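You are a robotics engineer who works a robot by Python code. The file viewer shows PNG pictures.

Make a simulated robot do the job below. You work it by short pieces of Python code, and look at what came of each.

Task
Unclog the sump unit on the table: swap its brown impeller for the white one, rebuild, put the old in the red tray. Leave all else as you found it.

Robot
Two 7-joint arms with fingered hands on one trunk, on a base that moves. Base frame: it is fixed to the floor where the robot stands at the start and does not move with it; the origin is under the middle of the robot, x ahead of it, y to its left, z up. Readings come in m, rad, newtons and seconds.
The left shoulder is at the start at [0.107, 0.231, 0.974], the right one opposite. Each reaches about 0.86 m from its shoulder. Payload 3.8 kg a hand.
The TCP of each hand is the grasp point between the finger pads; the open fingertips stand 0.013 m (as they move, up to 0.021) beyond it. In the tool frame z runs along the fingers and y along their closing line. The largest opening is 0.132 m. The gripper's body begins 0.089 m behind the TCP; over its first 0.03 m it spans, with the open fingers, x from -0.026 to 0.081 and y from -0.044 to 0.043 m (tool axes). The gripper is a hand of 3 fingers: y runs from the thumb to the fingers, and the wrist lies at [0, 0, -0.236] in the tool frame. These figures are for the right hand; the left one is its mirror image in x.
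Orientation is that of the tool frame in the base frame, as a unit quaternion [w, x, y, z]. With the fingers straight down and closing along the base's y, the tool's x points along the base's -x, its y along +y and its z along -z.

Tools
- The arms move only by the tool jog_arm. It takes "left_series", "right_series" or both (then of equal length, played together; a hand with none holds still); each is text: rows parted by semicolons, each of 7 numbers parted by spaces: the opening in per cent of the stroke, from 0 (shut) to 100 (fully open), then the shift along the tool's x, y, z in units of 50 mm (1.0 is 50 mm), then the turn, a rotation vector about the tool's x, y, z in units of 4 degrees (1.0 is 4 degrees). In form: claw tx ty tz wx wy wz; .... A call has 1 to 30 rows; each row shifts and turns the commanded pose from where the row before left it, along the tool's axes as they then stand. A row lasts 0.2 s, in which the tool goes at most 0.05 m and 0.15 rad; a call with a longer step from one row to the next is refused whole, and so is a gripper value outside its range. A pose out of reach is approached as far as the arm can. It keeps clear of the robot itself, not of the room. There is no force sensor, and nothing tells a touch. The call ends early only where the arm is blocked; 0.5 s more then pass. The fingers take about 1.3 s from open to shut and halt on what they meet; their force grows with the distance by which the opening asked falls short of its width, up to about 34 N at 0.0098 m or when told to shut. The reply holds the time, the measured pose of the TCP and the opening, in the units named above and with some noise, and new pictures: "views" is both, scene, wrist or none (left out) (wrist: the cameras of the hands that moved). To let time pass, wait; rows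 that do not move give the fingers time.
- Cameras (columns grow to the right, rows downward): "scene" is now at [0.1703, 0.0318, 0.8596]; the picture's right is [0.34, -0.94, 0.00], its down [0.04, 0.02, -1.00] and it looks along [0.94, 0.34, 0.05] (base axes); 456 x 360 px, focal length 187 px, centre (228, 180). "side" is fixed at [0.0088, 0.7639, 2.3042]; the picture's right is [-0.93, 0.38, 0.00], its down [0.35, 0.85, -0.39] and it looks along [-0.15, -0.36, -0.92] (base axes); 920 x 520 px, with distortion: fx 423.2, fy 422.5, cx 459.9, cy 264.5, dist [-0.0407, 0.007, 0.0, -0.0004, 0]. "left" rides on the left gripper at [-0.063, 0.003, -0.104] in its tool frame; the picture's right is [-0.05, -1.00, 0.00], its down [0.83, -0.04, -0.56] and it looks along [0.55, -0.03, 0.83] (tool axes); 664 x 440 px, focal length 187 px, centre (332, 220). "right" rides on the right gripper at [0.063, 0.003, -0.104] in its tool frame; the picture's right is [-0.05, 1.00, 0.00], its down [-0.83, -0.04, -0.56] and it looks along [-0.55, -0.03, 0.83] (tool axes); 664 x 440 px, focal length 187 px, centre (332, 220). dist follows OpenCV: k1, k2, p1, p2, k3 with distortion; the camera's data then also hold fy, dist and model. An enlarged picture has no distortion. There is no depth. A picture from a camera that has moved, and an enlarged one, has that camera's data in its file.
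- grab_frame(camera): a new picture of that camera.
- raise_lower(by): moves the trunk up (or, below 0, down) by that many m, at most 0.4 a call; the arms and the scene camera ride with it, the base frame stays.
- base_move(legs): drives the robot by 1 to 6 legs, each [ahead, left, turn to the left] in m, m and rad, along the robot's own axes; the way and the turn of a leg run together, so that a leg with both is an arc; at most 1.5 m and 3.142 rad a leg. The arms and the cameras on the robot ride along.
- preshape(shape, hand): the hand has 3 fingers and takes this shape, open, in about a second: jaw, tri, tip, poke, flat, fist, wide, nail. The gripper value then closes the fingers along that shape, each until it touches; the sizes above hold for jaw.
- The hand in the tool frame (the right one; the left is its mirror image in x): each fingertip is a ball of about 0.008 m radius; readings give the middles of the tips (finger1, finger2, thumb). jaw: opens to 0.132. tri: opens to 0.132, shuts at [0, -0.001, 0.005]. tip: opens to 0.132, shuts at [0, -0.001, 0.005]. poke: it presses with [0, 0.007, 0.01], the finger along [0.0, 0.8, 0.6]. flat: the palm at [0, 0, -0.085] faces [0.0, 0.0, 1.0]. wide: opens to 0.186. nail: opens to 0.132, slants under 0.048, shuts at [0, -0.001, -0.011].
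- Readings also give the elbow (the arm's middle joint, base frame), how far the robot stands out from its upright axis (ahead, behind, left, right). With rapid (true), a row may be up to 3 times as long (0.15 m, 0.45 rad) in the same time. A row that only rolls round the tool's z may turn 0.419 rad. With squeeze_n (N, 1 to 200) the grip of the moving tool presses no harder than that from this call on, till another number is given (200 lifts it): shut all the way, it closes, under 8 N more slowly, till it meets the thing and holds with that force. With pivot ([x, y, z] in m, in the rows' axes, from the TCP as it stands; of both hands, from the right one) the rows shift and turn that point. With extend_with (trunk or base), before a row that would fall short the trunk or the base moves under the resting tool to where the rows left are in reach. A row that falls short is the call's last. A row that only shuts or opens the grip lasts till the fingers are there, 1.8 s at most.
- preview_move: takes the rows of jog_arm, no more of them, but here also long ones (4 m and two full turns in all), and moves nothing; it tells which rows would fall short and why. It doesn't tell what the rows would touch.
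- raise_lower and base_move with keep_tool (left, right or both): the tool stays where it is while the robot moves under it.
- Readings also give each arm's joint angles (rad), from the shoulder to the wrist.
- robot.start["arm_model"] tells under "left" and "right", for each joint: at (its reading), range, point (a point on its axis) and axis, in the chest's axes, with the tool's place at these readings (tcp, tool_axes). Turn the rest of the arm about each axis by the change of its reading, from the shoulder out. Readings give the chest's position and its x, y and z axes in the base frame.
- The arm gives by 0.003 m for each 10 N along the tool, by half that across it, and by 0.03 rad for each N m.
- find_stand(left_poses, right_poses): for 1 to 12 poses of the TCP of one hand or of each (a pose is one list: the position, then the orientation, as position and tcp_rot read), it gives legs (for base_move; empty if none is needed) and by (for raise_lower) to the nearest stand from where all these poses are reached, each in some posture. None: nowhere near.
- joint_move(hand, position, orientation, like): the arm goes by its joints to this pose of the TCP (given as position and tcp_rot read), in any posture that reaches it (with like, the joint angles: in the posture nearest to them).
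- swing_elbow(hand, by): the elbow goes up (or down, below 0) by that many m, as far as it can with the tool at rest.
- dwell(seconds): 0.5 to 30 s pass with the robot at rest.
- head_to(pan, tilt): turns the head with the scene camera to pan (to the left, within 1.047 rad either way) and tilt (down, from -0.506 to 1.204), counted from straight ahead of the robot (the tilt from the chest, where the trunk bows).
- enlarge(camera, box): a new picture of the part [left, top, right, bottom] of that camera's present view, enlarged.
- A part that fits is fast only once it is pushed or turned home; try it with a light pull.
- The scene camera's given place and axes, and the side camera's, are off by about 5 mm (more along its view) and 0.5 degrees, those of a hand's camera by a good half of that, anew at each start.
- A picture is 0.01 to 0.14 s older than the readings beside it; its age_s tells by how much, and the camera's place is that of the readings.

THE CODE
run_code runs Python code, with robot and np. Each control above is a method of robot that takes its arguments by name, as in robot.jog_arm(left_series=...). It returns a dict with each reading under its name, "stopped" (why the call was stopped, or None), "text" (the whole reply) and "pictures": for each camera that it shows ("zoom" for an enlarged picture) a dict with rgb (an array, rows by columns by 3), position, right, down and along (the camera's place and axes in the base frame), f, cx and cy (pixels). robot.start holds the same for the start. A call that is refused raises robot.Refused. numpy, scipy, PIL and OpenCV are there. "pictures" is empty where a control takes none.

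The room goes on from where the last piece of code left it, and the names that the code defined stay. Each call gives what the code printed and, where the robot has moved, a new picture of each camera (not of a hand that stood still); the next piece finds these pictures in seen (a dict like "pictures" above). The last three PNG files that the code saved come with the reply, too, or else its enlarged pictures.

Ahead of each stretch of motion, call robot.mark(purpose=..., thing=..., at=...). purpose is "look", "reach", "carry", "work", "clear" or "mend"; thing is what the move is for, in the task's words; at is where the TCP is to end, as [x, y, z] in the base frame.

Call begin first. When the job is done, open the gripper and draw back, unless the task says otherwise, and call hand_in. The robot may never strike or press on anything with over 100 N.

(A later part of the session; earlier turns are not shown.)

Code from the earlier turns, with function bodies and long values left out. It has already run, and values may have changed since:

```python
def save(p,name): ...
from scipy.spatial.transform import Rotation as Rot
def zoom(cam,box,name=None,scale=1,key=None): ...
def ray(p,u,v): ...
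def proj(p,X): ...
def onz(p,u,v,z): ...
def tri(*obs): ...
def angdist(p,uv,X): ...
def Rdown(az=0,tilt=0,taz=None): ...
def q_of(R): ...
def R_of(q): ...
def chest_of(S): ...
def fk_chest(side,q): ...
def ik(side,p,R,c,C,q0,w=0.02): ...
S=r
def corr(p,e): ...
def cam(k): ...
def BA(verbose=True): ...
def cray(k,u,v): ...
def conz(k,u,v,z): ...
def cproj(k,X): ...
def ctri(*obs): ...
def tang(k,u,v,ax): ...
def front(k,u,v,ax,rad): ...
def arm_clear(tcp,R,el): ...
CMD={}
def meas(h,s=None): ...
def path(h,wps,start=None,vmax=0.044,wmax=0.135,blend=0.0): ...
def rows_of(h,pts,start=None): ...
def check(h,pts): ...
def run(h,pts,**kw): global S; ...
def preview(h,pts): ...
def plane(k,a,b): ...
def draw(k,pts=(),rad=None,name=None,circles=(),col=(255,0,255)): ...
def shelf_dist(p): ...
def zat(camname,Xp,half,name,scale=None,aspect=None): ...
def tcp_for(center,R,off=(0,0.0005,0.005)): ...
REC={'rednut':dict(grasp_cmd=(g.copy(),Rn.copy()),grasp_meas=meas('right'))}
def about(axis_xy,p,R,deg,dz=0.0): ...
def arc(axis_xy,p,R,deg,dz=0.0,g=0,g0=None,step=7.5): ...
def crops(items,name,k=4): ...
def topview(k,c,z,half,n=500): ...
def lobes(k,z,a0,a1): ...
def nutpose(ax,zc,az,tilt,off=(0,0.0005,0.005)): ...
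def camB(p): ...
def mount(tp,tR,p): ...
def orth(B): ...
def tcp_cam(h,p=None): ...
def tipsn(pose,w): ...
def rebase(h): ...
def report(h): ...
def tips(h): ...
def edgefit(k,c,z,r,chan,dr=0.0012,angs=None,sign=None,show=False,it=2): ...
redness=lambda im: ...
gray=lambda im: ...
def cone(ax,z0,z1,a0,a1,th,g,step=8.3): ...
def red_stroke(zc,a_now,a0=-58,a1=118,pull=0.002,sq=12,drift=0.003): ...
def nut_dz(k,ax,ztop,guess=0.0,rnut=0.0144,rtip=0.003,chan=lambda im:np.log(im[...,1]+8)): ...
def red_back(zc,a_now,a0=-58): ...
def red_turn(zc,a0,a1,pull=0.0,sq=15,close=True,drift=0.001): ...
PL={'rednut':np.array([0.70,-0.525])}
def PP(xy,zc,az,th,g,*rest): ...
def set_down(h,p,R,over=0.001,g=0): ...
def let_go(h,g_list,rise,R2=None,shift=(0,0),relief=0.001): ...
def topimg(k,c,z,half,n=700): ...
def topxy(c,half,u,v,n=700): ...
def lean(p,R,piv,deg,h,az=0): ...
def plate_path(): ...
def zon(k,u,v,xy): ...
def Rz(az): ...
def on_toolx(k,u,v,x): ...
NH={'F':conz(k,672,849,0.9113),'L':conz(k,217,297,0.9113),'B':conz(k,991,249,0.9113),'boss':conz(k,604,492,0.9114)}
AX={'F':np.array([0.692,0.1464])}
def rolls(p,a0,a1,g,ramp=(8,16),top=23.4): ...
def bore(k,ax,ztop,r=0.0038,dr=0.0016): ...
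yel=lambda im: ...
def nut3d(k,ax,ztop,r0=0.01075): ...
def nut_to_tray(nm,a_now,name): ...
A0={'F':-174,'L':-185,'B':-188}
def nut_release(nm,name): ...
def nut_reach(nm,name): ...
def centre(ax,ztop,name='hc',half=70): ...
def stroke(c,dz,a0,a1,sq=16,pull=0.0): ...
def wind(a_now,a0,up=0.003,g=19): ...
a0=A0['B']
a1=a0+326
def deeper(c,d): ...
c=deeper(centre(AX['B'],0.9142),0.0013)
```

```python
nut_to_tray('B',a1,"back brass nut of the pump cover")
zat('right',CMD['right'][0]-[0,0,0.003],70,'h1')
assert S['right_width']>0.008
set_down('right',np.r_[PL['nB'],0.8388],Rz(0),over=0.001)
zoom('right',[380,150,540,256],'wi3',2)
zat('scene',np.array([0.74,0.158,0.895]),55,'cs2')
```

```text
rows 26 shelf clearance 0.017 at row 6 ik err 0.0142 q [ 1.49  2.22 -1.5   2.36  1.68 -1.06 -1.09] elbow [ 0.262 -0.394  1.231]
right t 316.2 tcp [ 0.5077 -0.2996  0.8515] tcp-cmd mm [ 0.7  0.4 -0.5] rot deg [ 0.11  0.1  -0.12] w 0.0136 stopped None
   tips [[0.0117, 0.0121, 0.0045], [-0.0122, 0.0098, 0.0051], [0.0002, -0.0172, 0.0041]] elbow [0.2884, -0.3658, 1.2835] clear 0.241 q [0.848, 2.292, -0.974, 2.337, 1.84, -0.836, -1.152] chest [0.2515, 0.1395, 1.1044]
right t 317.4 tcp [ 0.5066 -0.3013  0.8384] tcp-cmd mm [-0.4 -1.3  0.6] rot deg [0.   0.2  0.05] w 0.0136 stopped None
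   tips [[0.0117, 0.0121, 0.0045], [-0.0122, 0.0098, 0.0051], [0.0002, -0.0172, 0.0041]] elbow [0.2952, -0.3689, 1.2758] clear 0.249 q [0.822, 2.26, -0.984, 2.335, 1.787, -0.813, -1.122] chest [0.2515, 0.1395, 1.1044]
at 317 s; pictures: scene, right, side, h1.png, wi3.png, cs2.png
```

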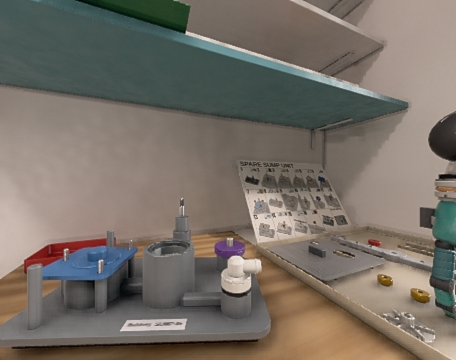

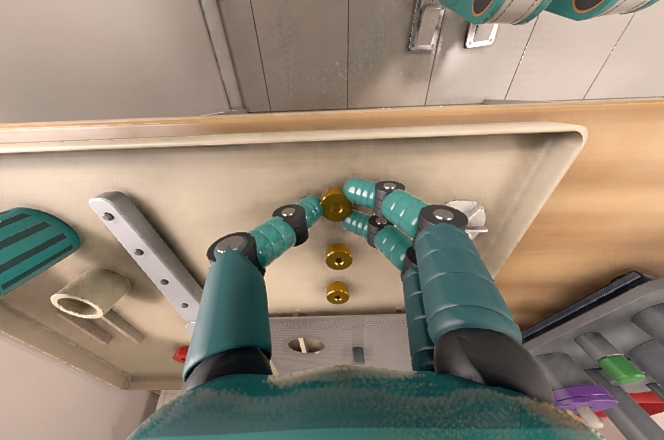

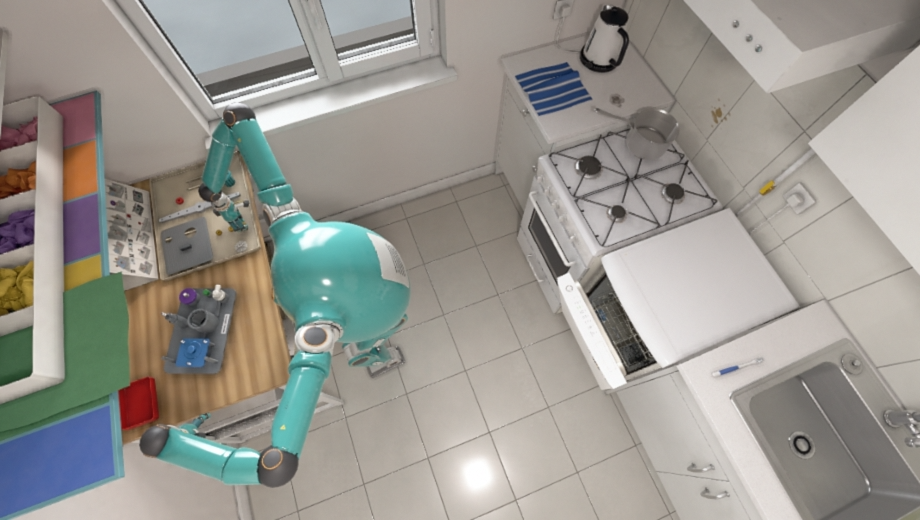

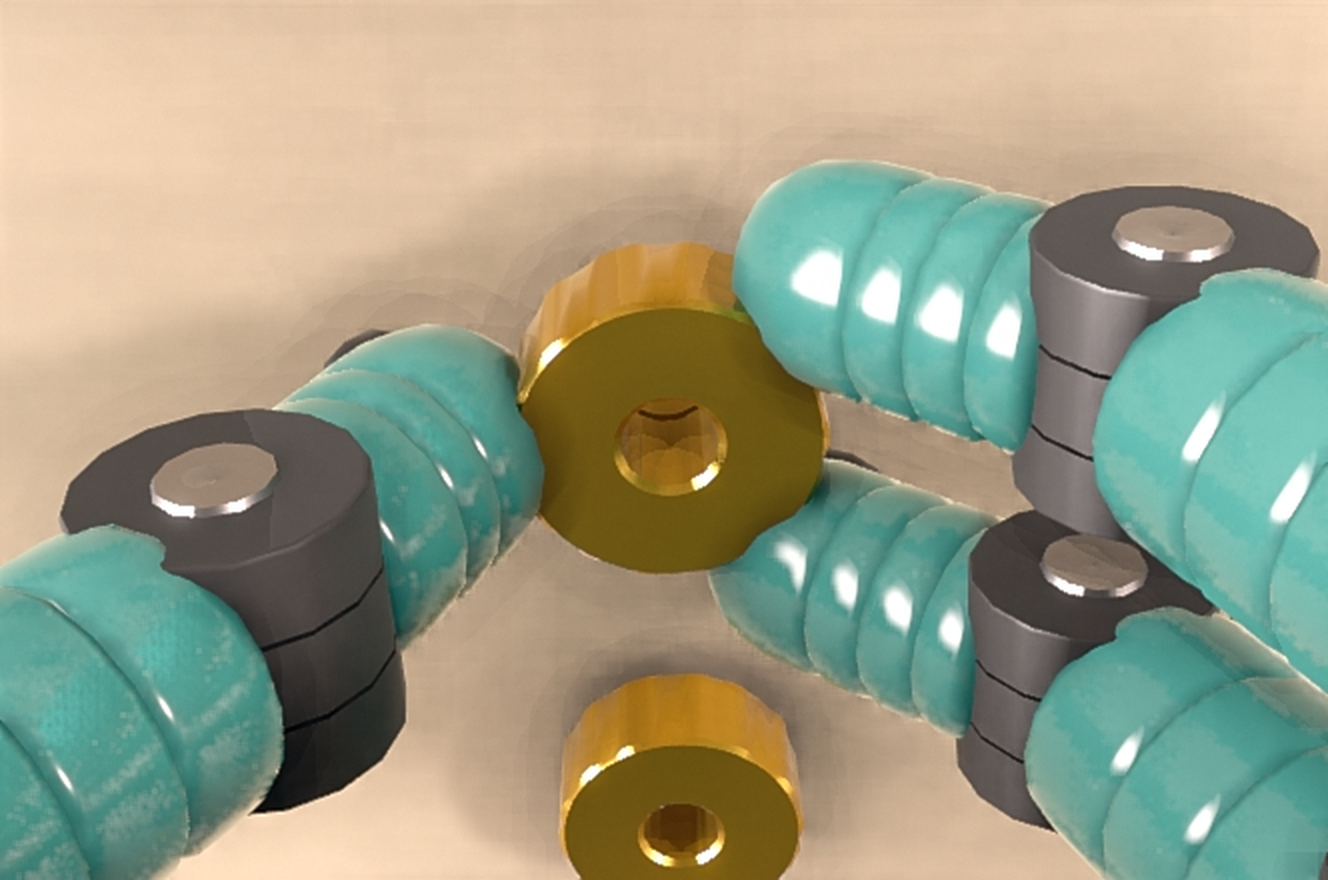

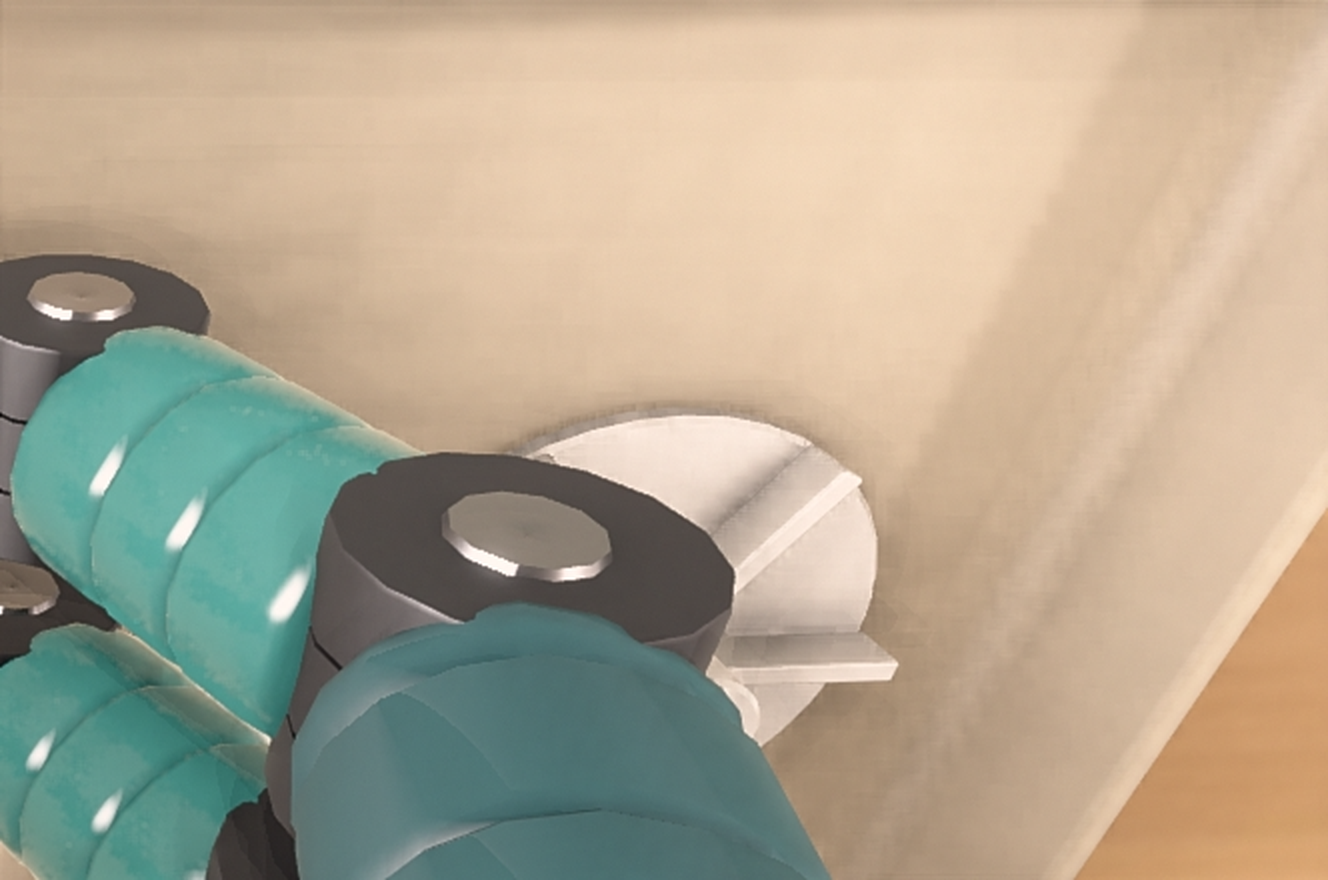

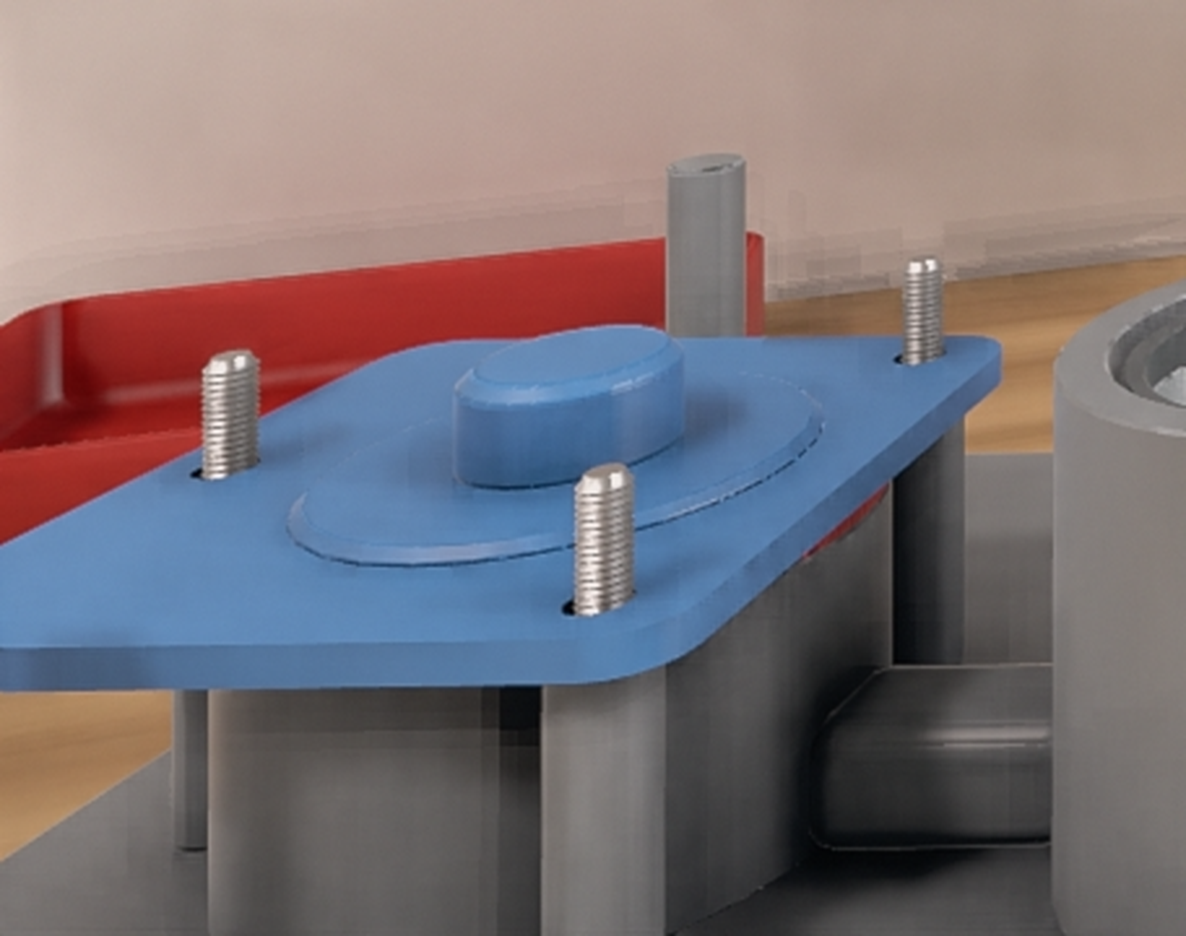

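```python
nut_release('B',"back brass nut of the pump cover")
BO=np.array([0.7386,0.1578]); AZC=68.4
robot.mark(purpose="reach",thing="blue pump cover",at=[BO[0],BO[1],0.915])
W=[((0.56,-0.22,0.92),Rz(10),24),((0.64,-0.03,0.965),Rz(33),26),((0.722,0.135,0.955),Rz(62),27),((BO[0],BO[1],0.93),Rz(AZC),27)]
pts=path('right',W); check('right',pts)
run('right',pts); rebase('right')
zat('right',np.r_[BO,0.905],150,'cv0')
zat('scene',np.array([0.74,0.158,0.905]),55,'s1')
```

```text
right t 319.2 tcp [ 0.5051 -0.2962  0.8691] tcp-cmd mm [-1.9 -0.2  1.3] rot deg [-0.05  0.24  0.1 ] w 0.028 stopped None
   tips [[0.0118, 0.0213, 0.0058], [-0.0118, 0.0209, 0.005], [-0.0002, -0.0229, 0.0039]] elbow [0.2814, -0.359, 1.2917] clear 0.232 q [0.876, 2.332, -0.956, 2.351, 1.894, -0.866, -1.178] chest [0.2515, 0.1395, 1.1044]
rows 14 shelf clearance 0.025 at row 12 ik err 0.0002 q [ 1.81  0.49 -0.93  1.41  1.39 -1.88 -1.52] elbow [ 0.621 -0.103  1.081]
right t 322.4 tcp [0.7385 0.1569 0.9309] tcp-cmd mm [-0.1 -0.9  0.9] rot deg [ 0.01 -0.32  0.37] w 0.0357 stopped None
   tips [[0.0121, 0.0255, 0.0049], [-0.0119, 0.0254, 0.0051], [0.0003, -0.0265, 0.004]] elbow [0.6216, -0.1147, 1.1189] clear 0.046 q [1.927, 0.569, -1.126, 1.419, 1.546, -1.73, -1.506] chest [0.2506, 0.1392, 1.1028]
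at 322 s; pictures: scene, right, side, rel.png, cv0.png, s1.png
```

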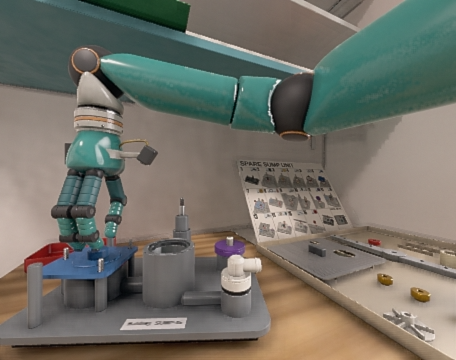

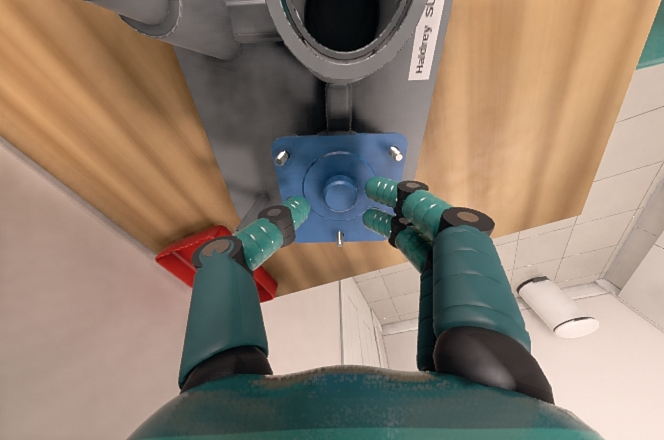

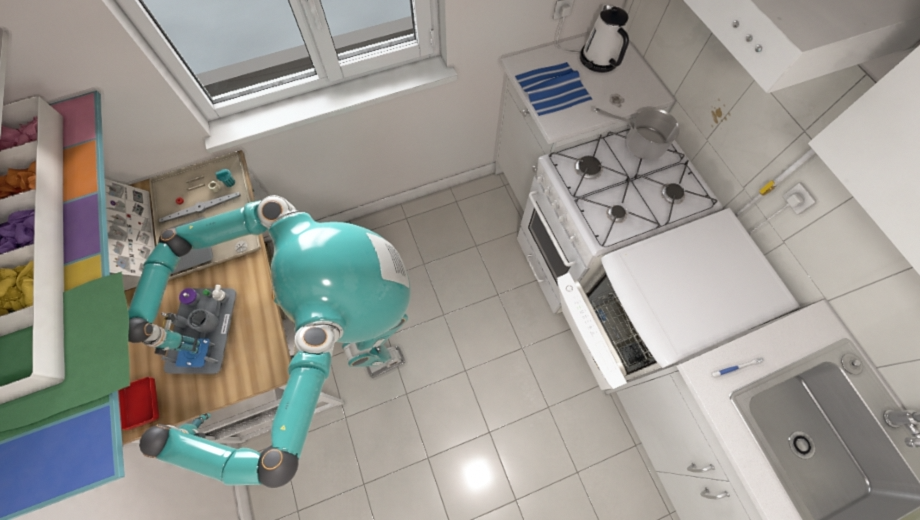

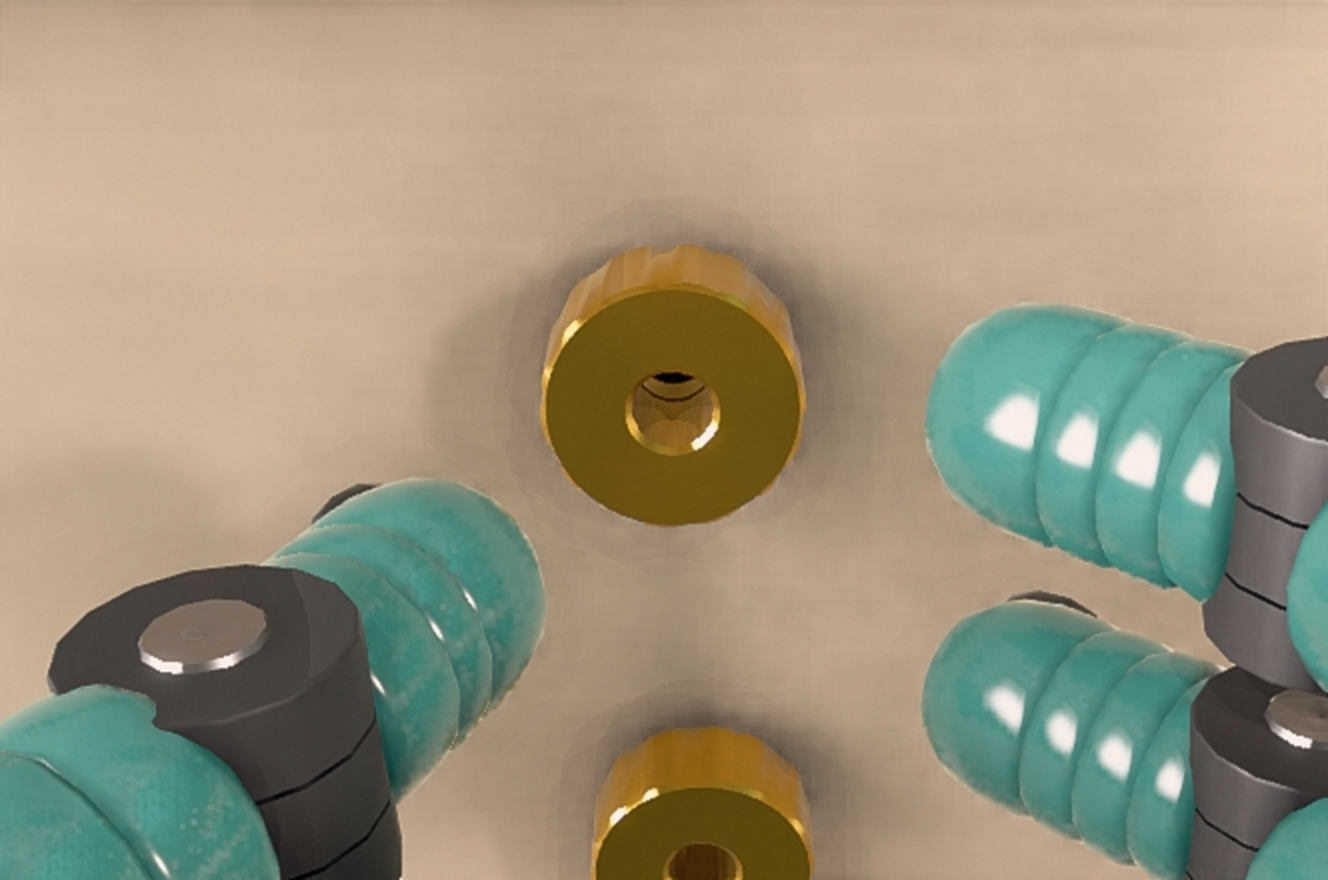

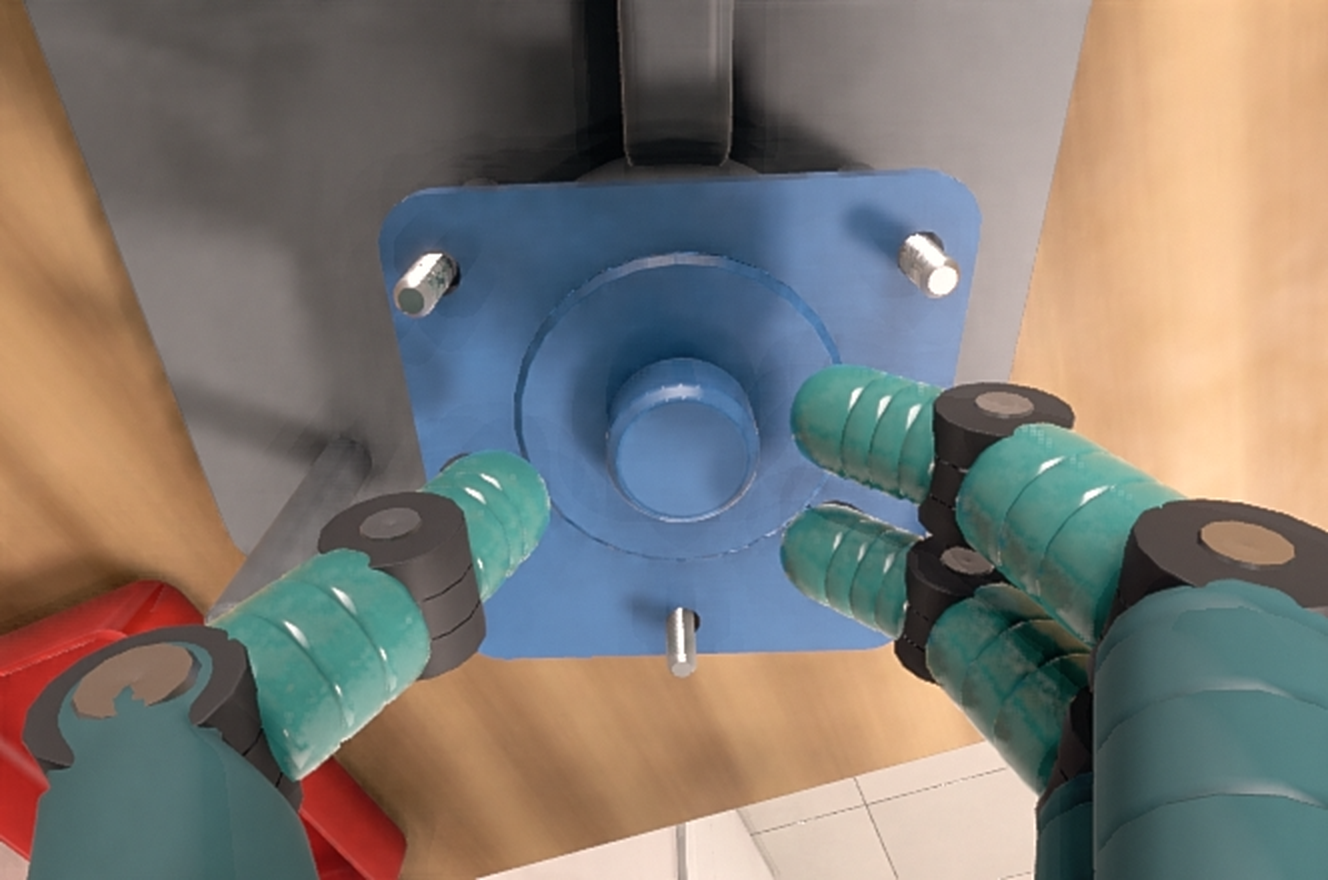

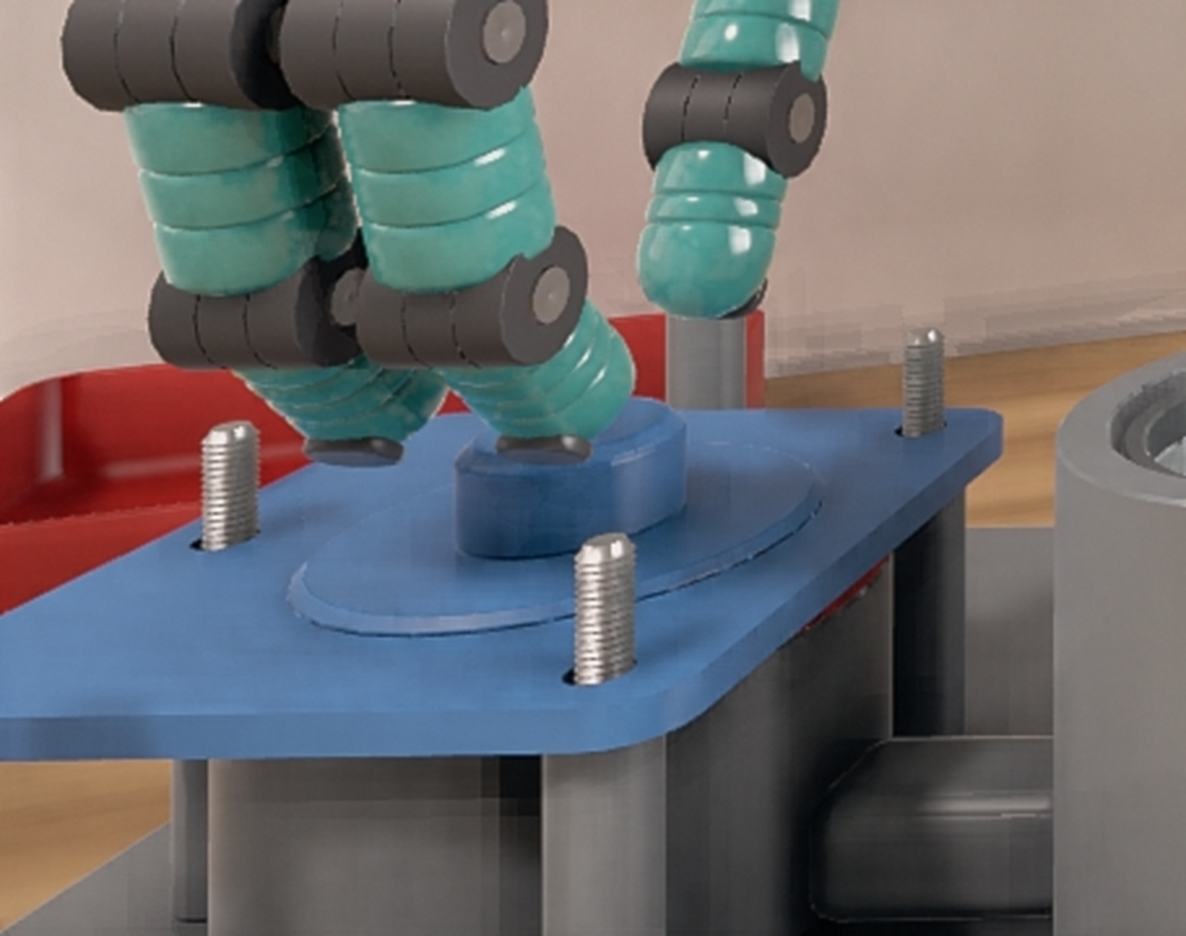

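```python
from scipy.optimize import least_squares
ZS=0.9122
STUD={n:conz('h2x',0,0,0) if False else np.r_[NH[n][:2],ZS] for n in 'FLB'}
print('FB',np.linalg.norm(STUD['F']-STUD['B']),'FL',np.linalg.norm(STUD['F']-STUD['L']),'LB',np.linalg.norm(STUD['L']-STUD['B']))
def fit_shift(k,obs,model):
    "shift (and yaw) of the model in this picture's frame"
    P=np.array([model[n] for n in obs]); U=np.array([obs[n] for n in obs],float); c0=P.mean(0)
    def f(x): return (cproj(k,(P-c0)@Rot.from_euler('z',x[3]).as_matrix().T+c0+x[:3])-U).ravel()
    r=least_squares(f,np.zeros(4),x_scale=[1e-3]*3+[1e-2]); return r.x,np.round(r.fun,1)
x,res=fit_shift('cv0',{'B':(412,300),'F':(941,281),'L':(682,668)},STUD); print(x,res)
print('boss',conz('cv0',684,459,0.9114+x[2]),'tcp',CMD['right'][0])
for n,uv in {'B':(412,300),'F':(941,281),'L':(682,668)}.items(): print(n,conz('cv0',*uv,ZS))
pt,Rt=CMD['right']
print([np.round((conz('cv0',*uv,0.8974+x[2])-pt)@Rt,4).tolist() for uv in [(680,180),(392,320),(968,300),(600,656)]])
```

```text
FB 0.07759146466162344 FL 0.08323138883127651 LB 0.08355800694928525
[-0.0021  0.0012  0.0005 -0.0001] [-0.1 -0.3 -0.2  0.2  0.4  0.1]
boss [0.7358 0.1591 0.9119] tcp [0.7385 0.1569 0.9309]
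B [0.7625 0.1182 0.9122]
F [0.6902 0.1473 0.9122]
L [0.7539 0.2015 0.9122]
[[0.0395, 0.0043, 0.0329], [0.0201, -0.0446, 0.0332], [0.0188, 0.0513, 0.0327], [-0.0556, -0.0157, 0.0332]]
at 322 s; pictures: none, as the robot has not moved
```

```python
R=Rz(AZC); p=np.array([0.7364,0.1588,0.9153])-R@np.array([0,0.001,0])
run('right',[(p+[0,0,0.006],R,26),(p+[0,0,0.0005],R,22),(p,R,0)],squeeze_n=18)
REC['cover']={'grasp':tcp_cam('right'),'cmd':CMD['right']}
zoom('right',[222,110,462,269],'cv_seat',2)
zat('scene',np.array([0.74,0.158,0.905]),55,'s1')
```

```text
right t 323.9 tcp [0.7374 0.1594 0.9153] tcp-cmd mm [ 0.1  0.9 -0. ] rot deg [ 0.16 -0.03 -0.26] w 0.0229 stopped None
   tips [[0.0112, 0.0162, 0.0042], [-0.0118, 0.0148, 0.0044], [-0.0002, -0.0183, 0.003]] elbow [0.6226, -0.1172, 1.114] clear 0.062 q [1.906, 0.564, -1.154, 1.422, 1.541, -1.693, -1.492] chest [0.2506, 0.1407, 1.1046]
at 324 s; pictures: scene, right, side, cv_seat.png, s1.png
```

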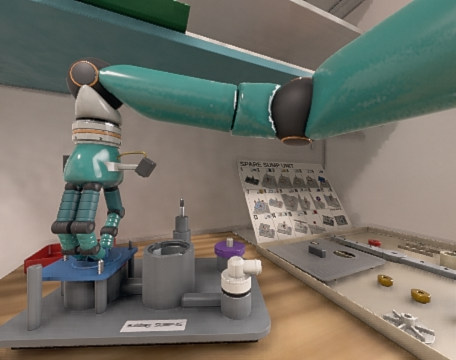

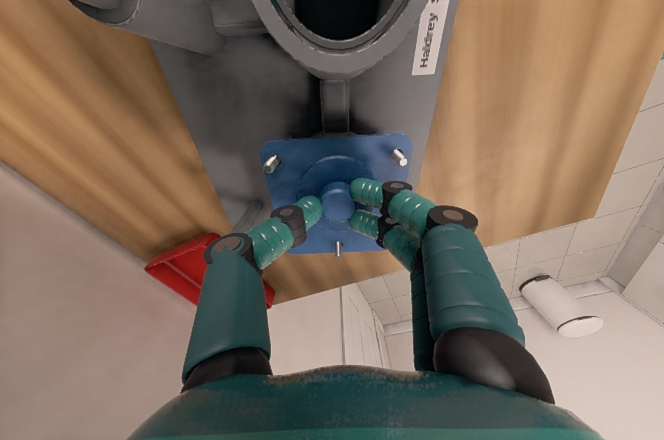

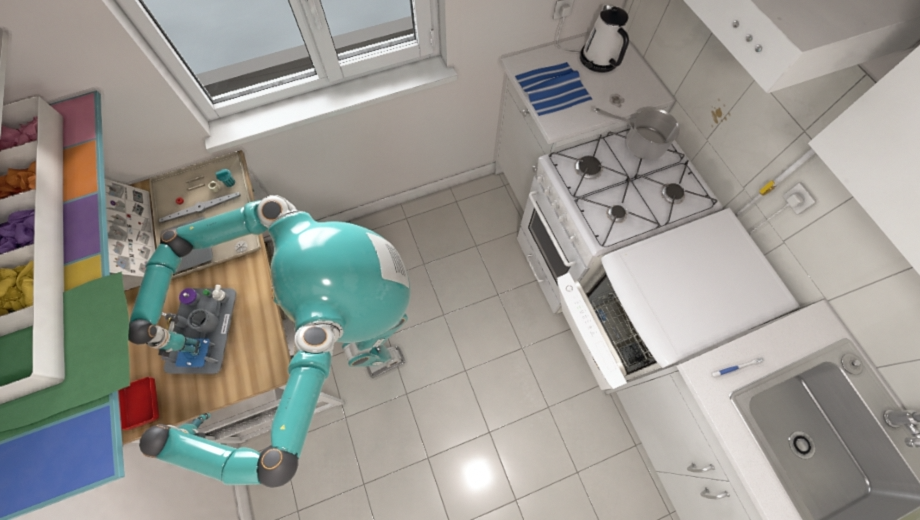

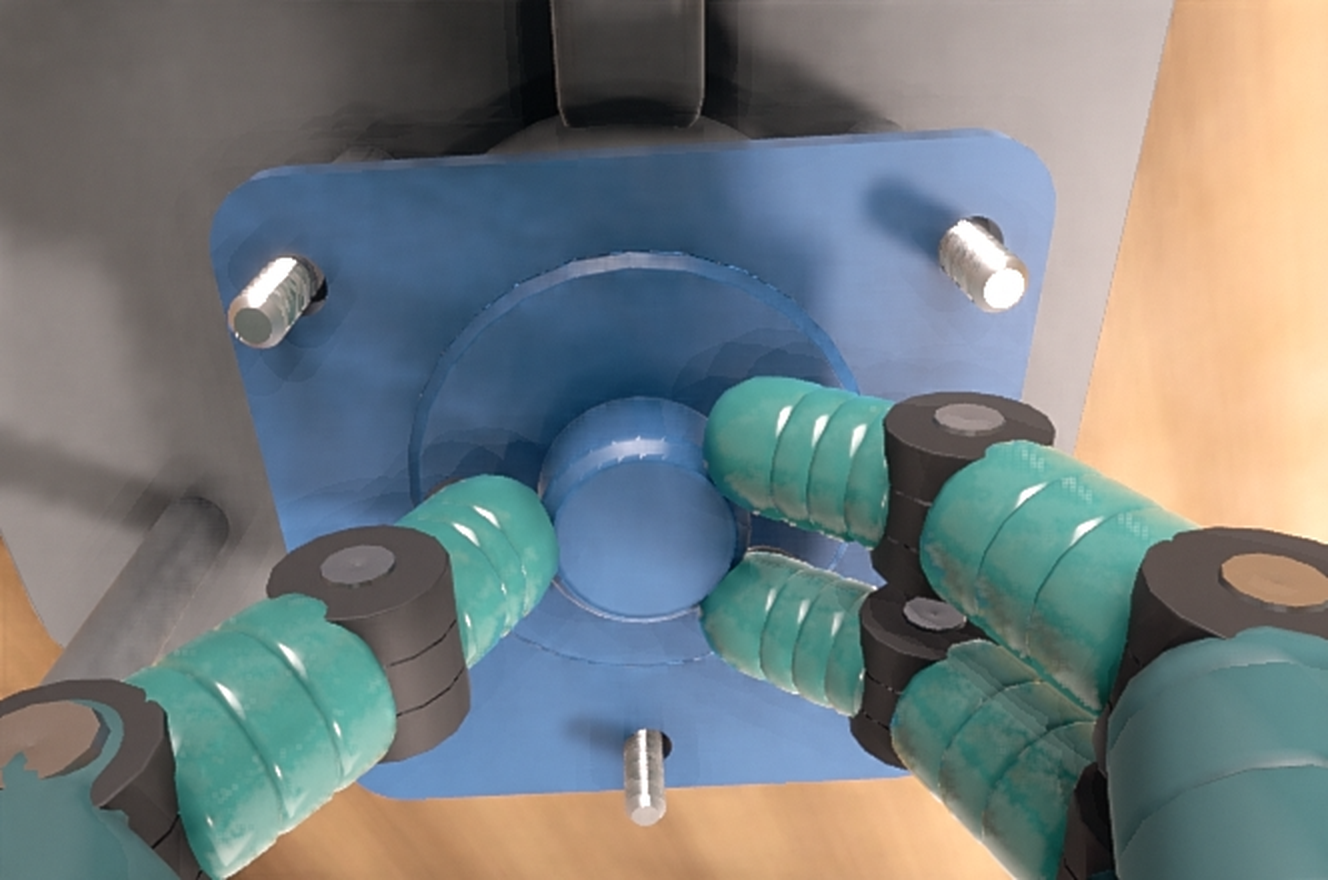

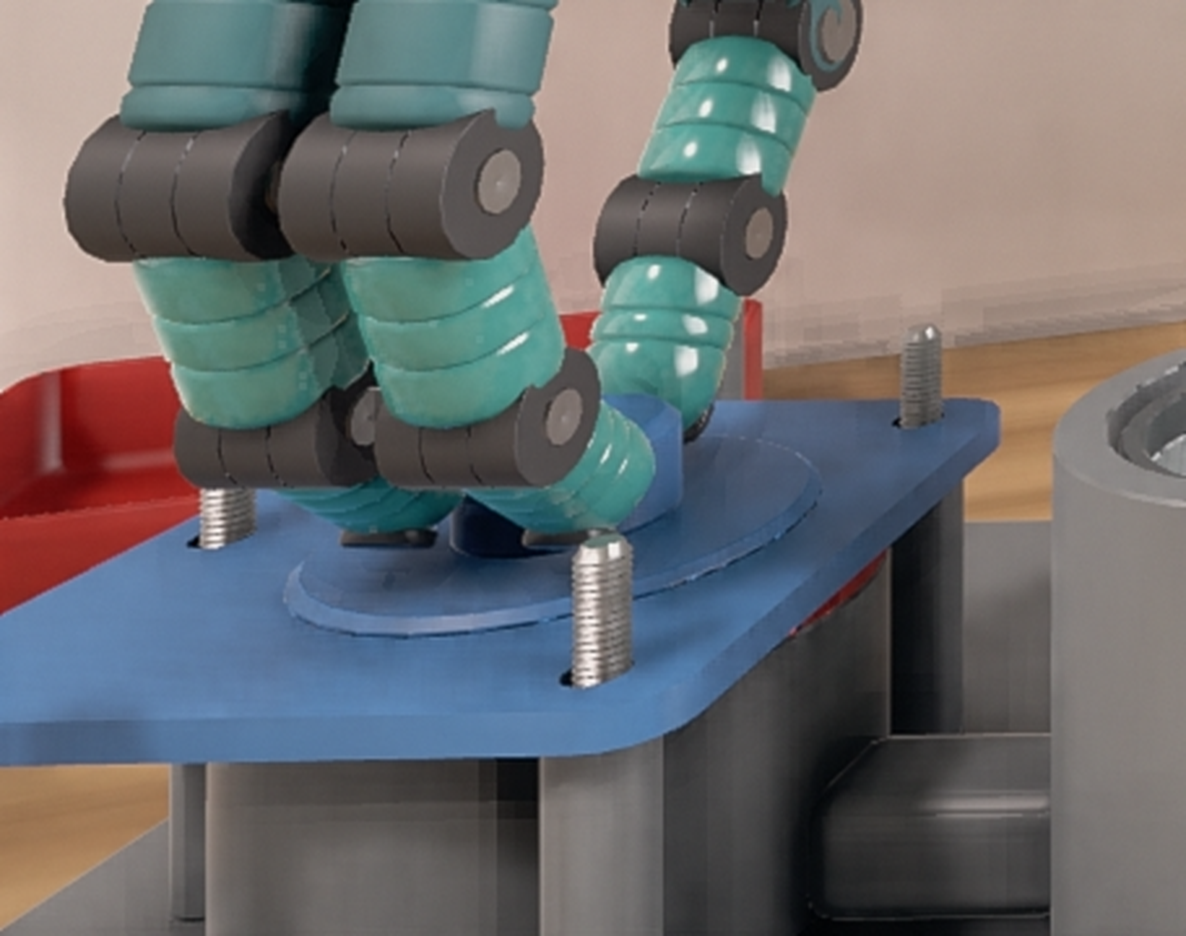

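```python
PL['cover']=np.array([0.552,-0.376])
robot.mark(purpose="carry",thing="blue pump cover",at=[0.552,-0.376,0.846])
p,R=CMD['right']
run('right',path('right',[(p+[0,0,0.004],R,0,0.002),(p+[0,0,0.024],R,0,0.004)]))
zoom('right',[222,110,462,269],'cv_up',2)
zat('scene',np.array([0.74,0.158,0.905]),55,'s1')
```

```text
right t 325.7 tcp [0.7373 0.1597 0.9379] tcp-cmd mm [ 0.   1.2 -1.4] rot deg [ 0.09  0.08 -0.22] w 0.0196 stopped None
   tips [[0.0112, 0.0162, 0.0042], [-0.0118, 0.0148, 0.0044], [0.0004, -0.0133, 0.0022]] elbow [0.6211, -0.1125, 1.1242] clear 0.039 q [1.939, 0.565, -1.131, 1.41, 1.567, -1.73, -1.496] chest [0.2504, 0.1409, 1.1045]
at 326 s; pictures: scene, right, side, cv_up.png, s1.png
```

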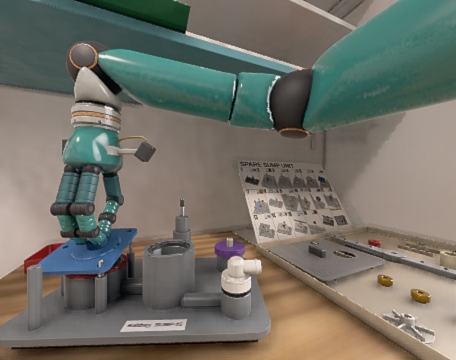

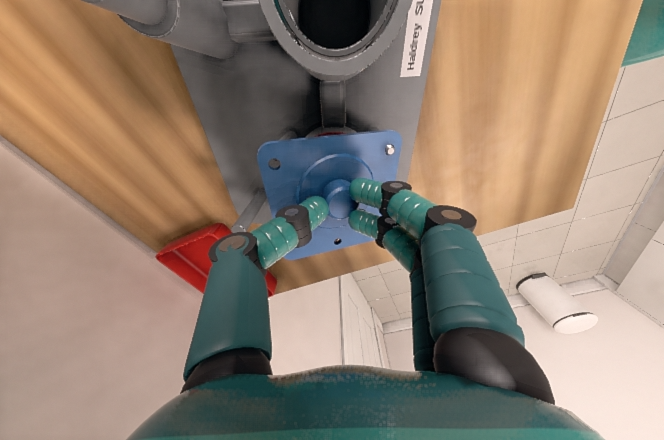

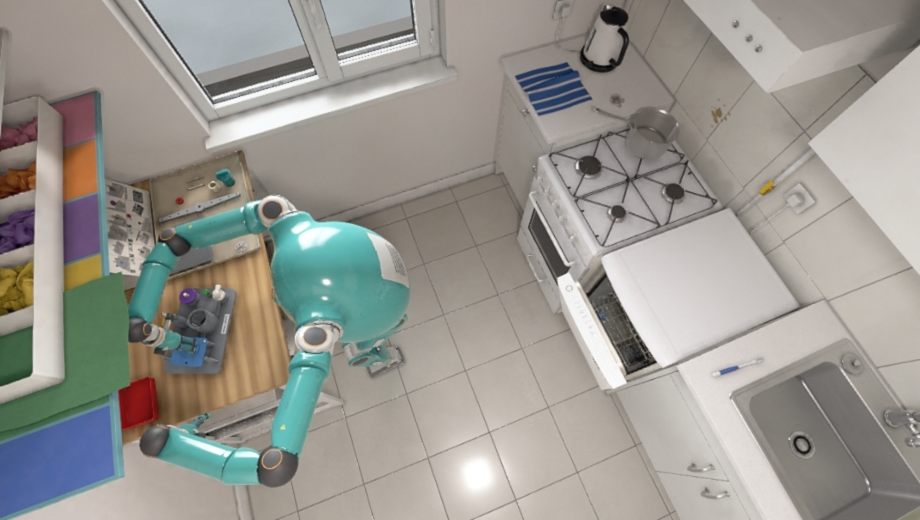

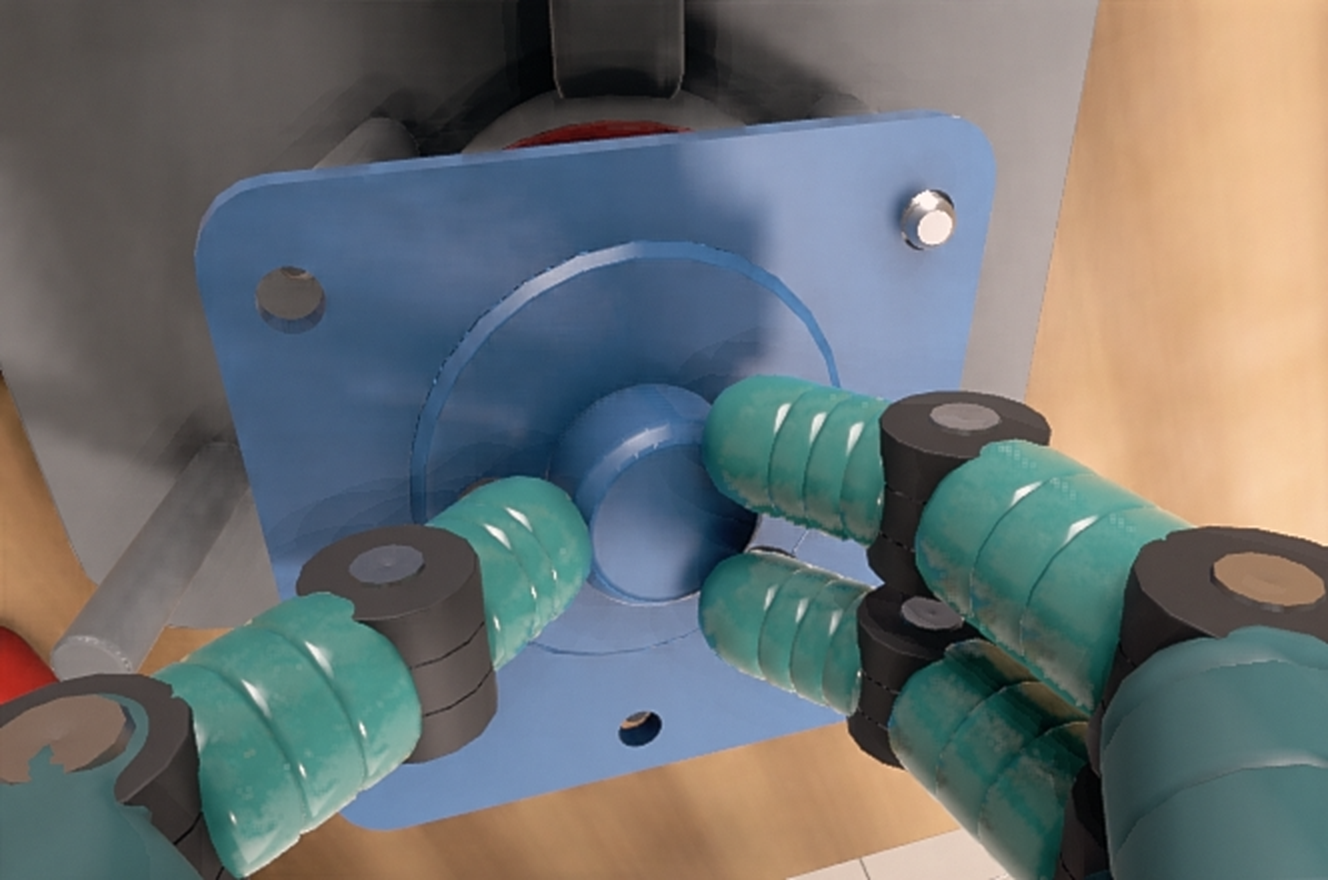

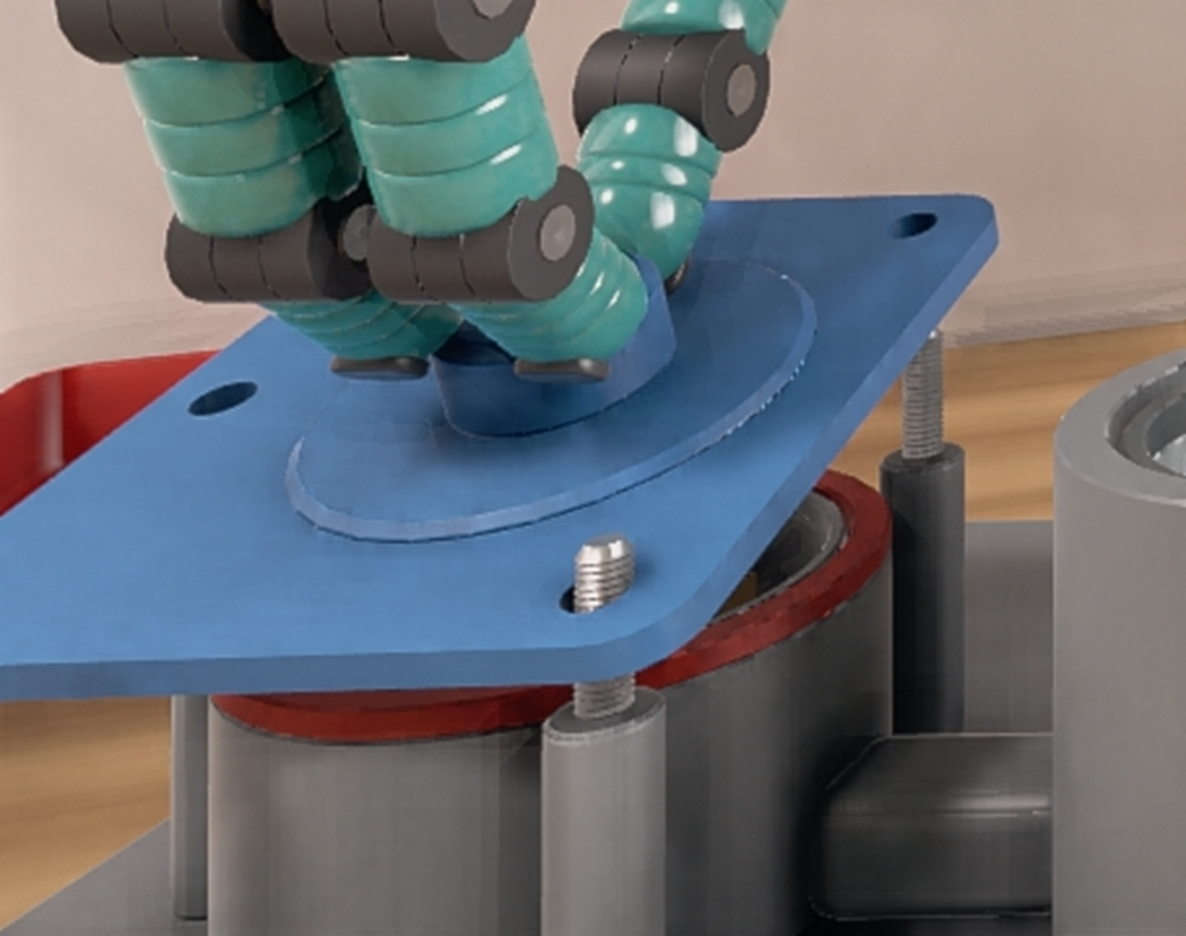

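```python
BOSS0=np.array([NH['boss'][0],NH['boss'][1],0.8974])
uL=np.array([np.cos(np.radians(AZC)),np.sin(np.radians(AZC)),0])
HM={n:np.r_[NH[n][:2],0.8974]-BOSS0 for n in 'FLB'}     # cover frame: origin on the top face under the boss, base axes at home
HM['boss']=np.array([0,0,0.014])
def cover_pose(k,obs,x0=None):
    P=np.array([HM[n] for n in obs]); U=np.array([obs[n] for n in obs],float)
    def f(x): return (cproj(k,P@Rot.from_rotvec(x[3:]).as_matrix().T+x[:3])-U).ravel()
    r=least_squares(f,x0,x_scale=[1e-3]*3+[1e-2]*3); return r.x[:3],Rot.from_rotvec(r.x[3:]).as_matrix(),np.round(r.fun,1)
pt,Rt=tcp_cam('right')
t,Q,res=cover_pose('cv_up',{'B':(290,298),'F':(929,219),'L':(640,728),'boss':(668,522)},np.r_[0.738,0.158,0.915,0,0,0])
print(t,np.degrees(Rot.from_matrix(Q).as_rotvec()),res,'tilt in tool axes',np.degrees(Rot.from_matrix(Q).as_rotvec())@Rt)
for n in 'FLB': print(n,t+Q@HM[n],'stud',STUD[n])
T=pt+np.array(S['right_fingertips'])@Rt.T; Tc=(T-t)@Q
print('tips in cover frame r,z',np.c_[np.hypot(Tc[:,0],Tc[:,1]),Tc[:,2]])
zat('scene',np.array([0.74,0.158,0.925]),34,'s2')
zat('left',np.array([0.74,0.158,0.92]),110,'l2')
print('F tip',conz('cv_up',934,229,ZS))
```

```text
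[0.7364 0.1586 0.9189] [ -7.8743 -14.7677  -0.8124] [-0.3 -0.6 -0.5  0.3  0.6 -0.4  0.4  0.7] tilt in tool axes [16.6373  1.8201  0.7989]
F [0.6909 0.1472 0.9085] stud [0.6924 0.146  0.9122]
L [0.7538 0.2009 0.9174] stud [0.7558 0.2    0.9122]
B [0.7595 0.1186 0.9307] stud [0.7644 0.1169 0.9122]
tips in cover frame r,z [[0.0151 0.0183]
 [0.0157 0.0185]
 [0.018  0.0121]]
F tip [0.6912 0.1473 0.9122]
at 326 s; pictures: s2.png, l2.png
```

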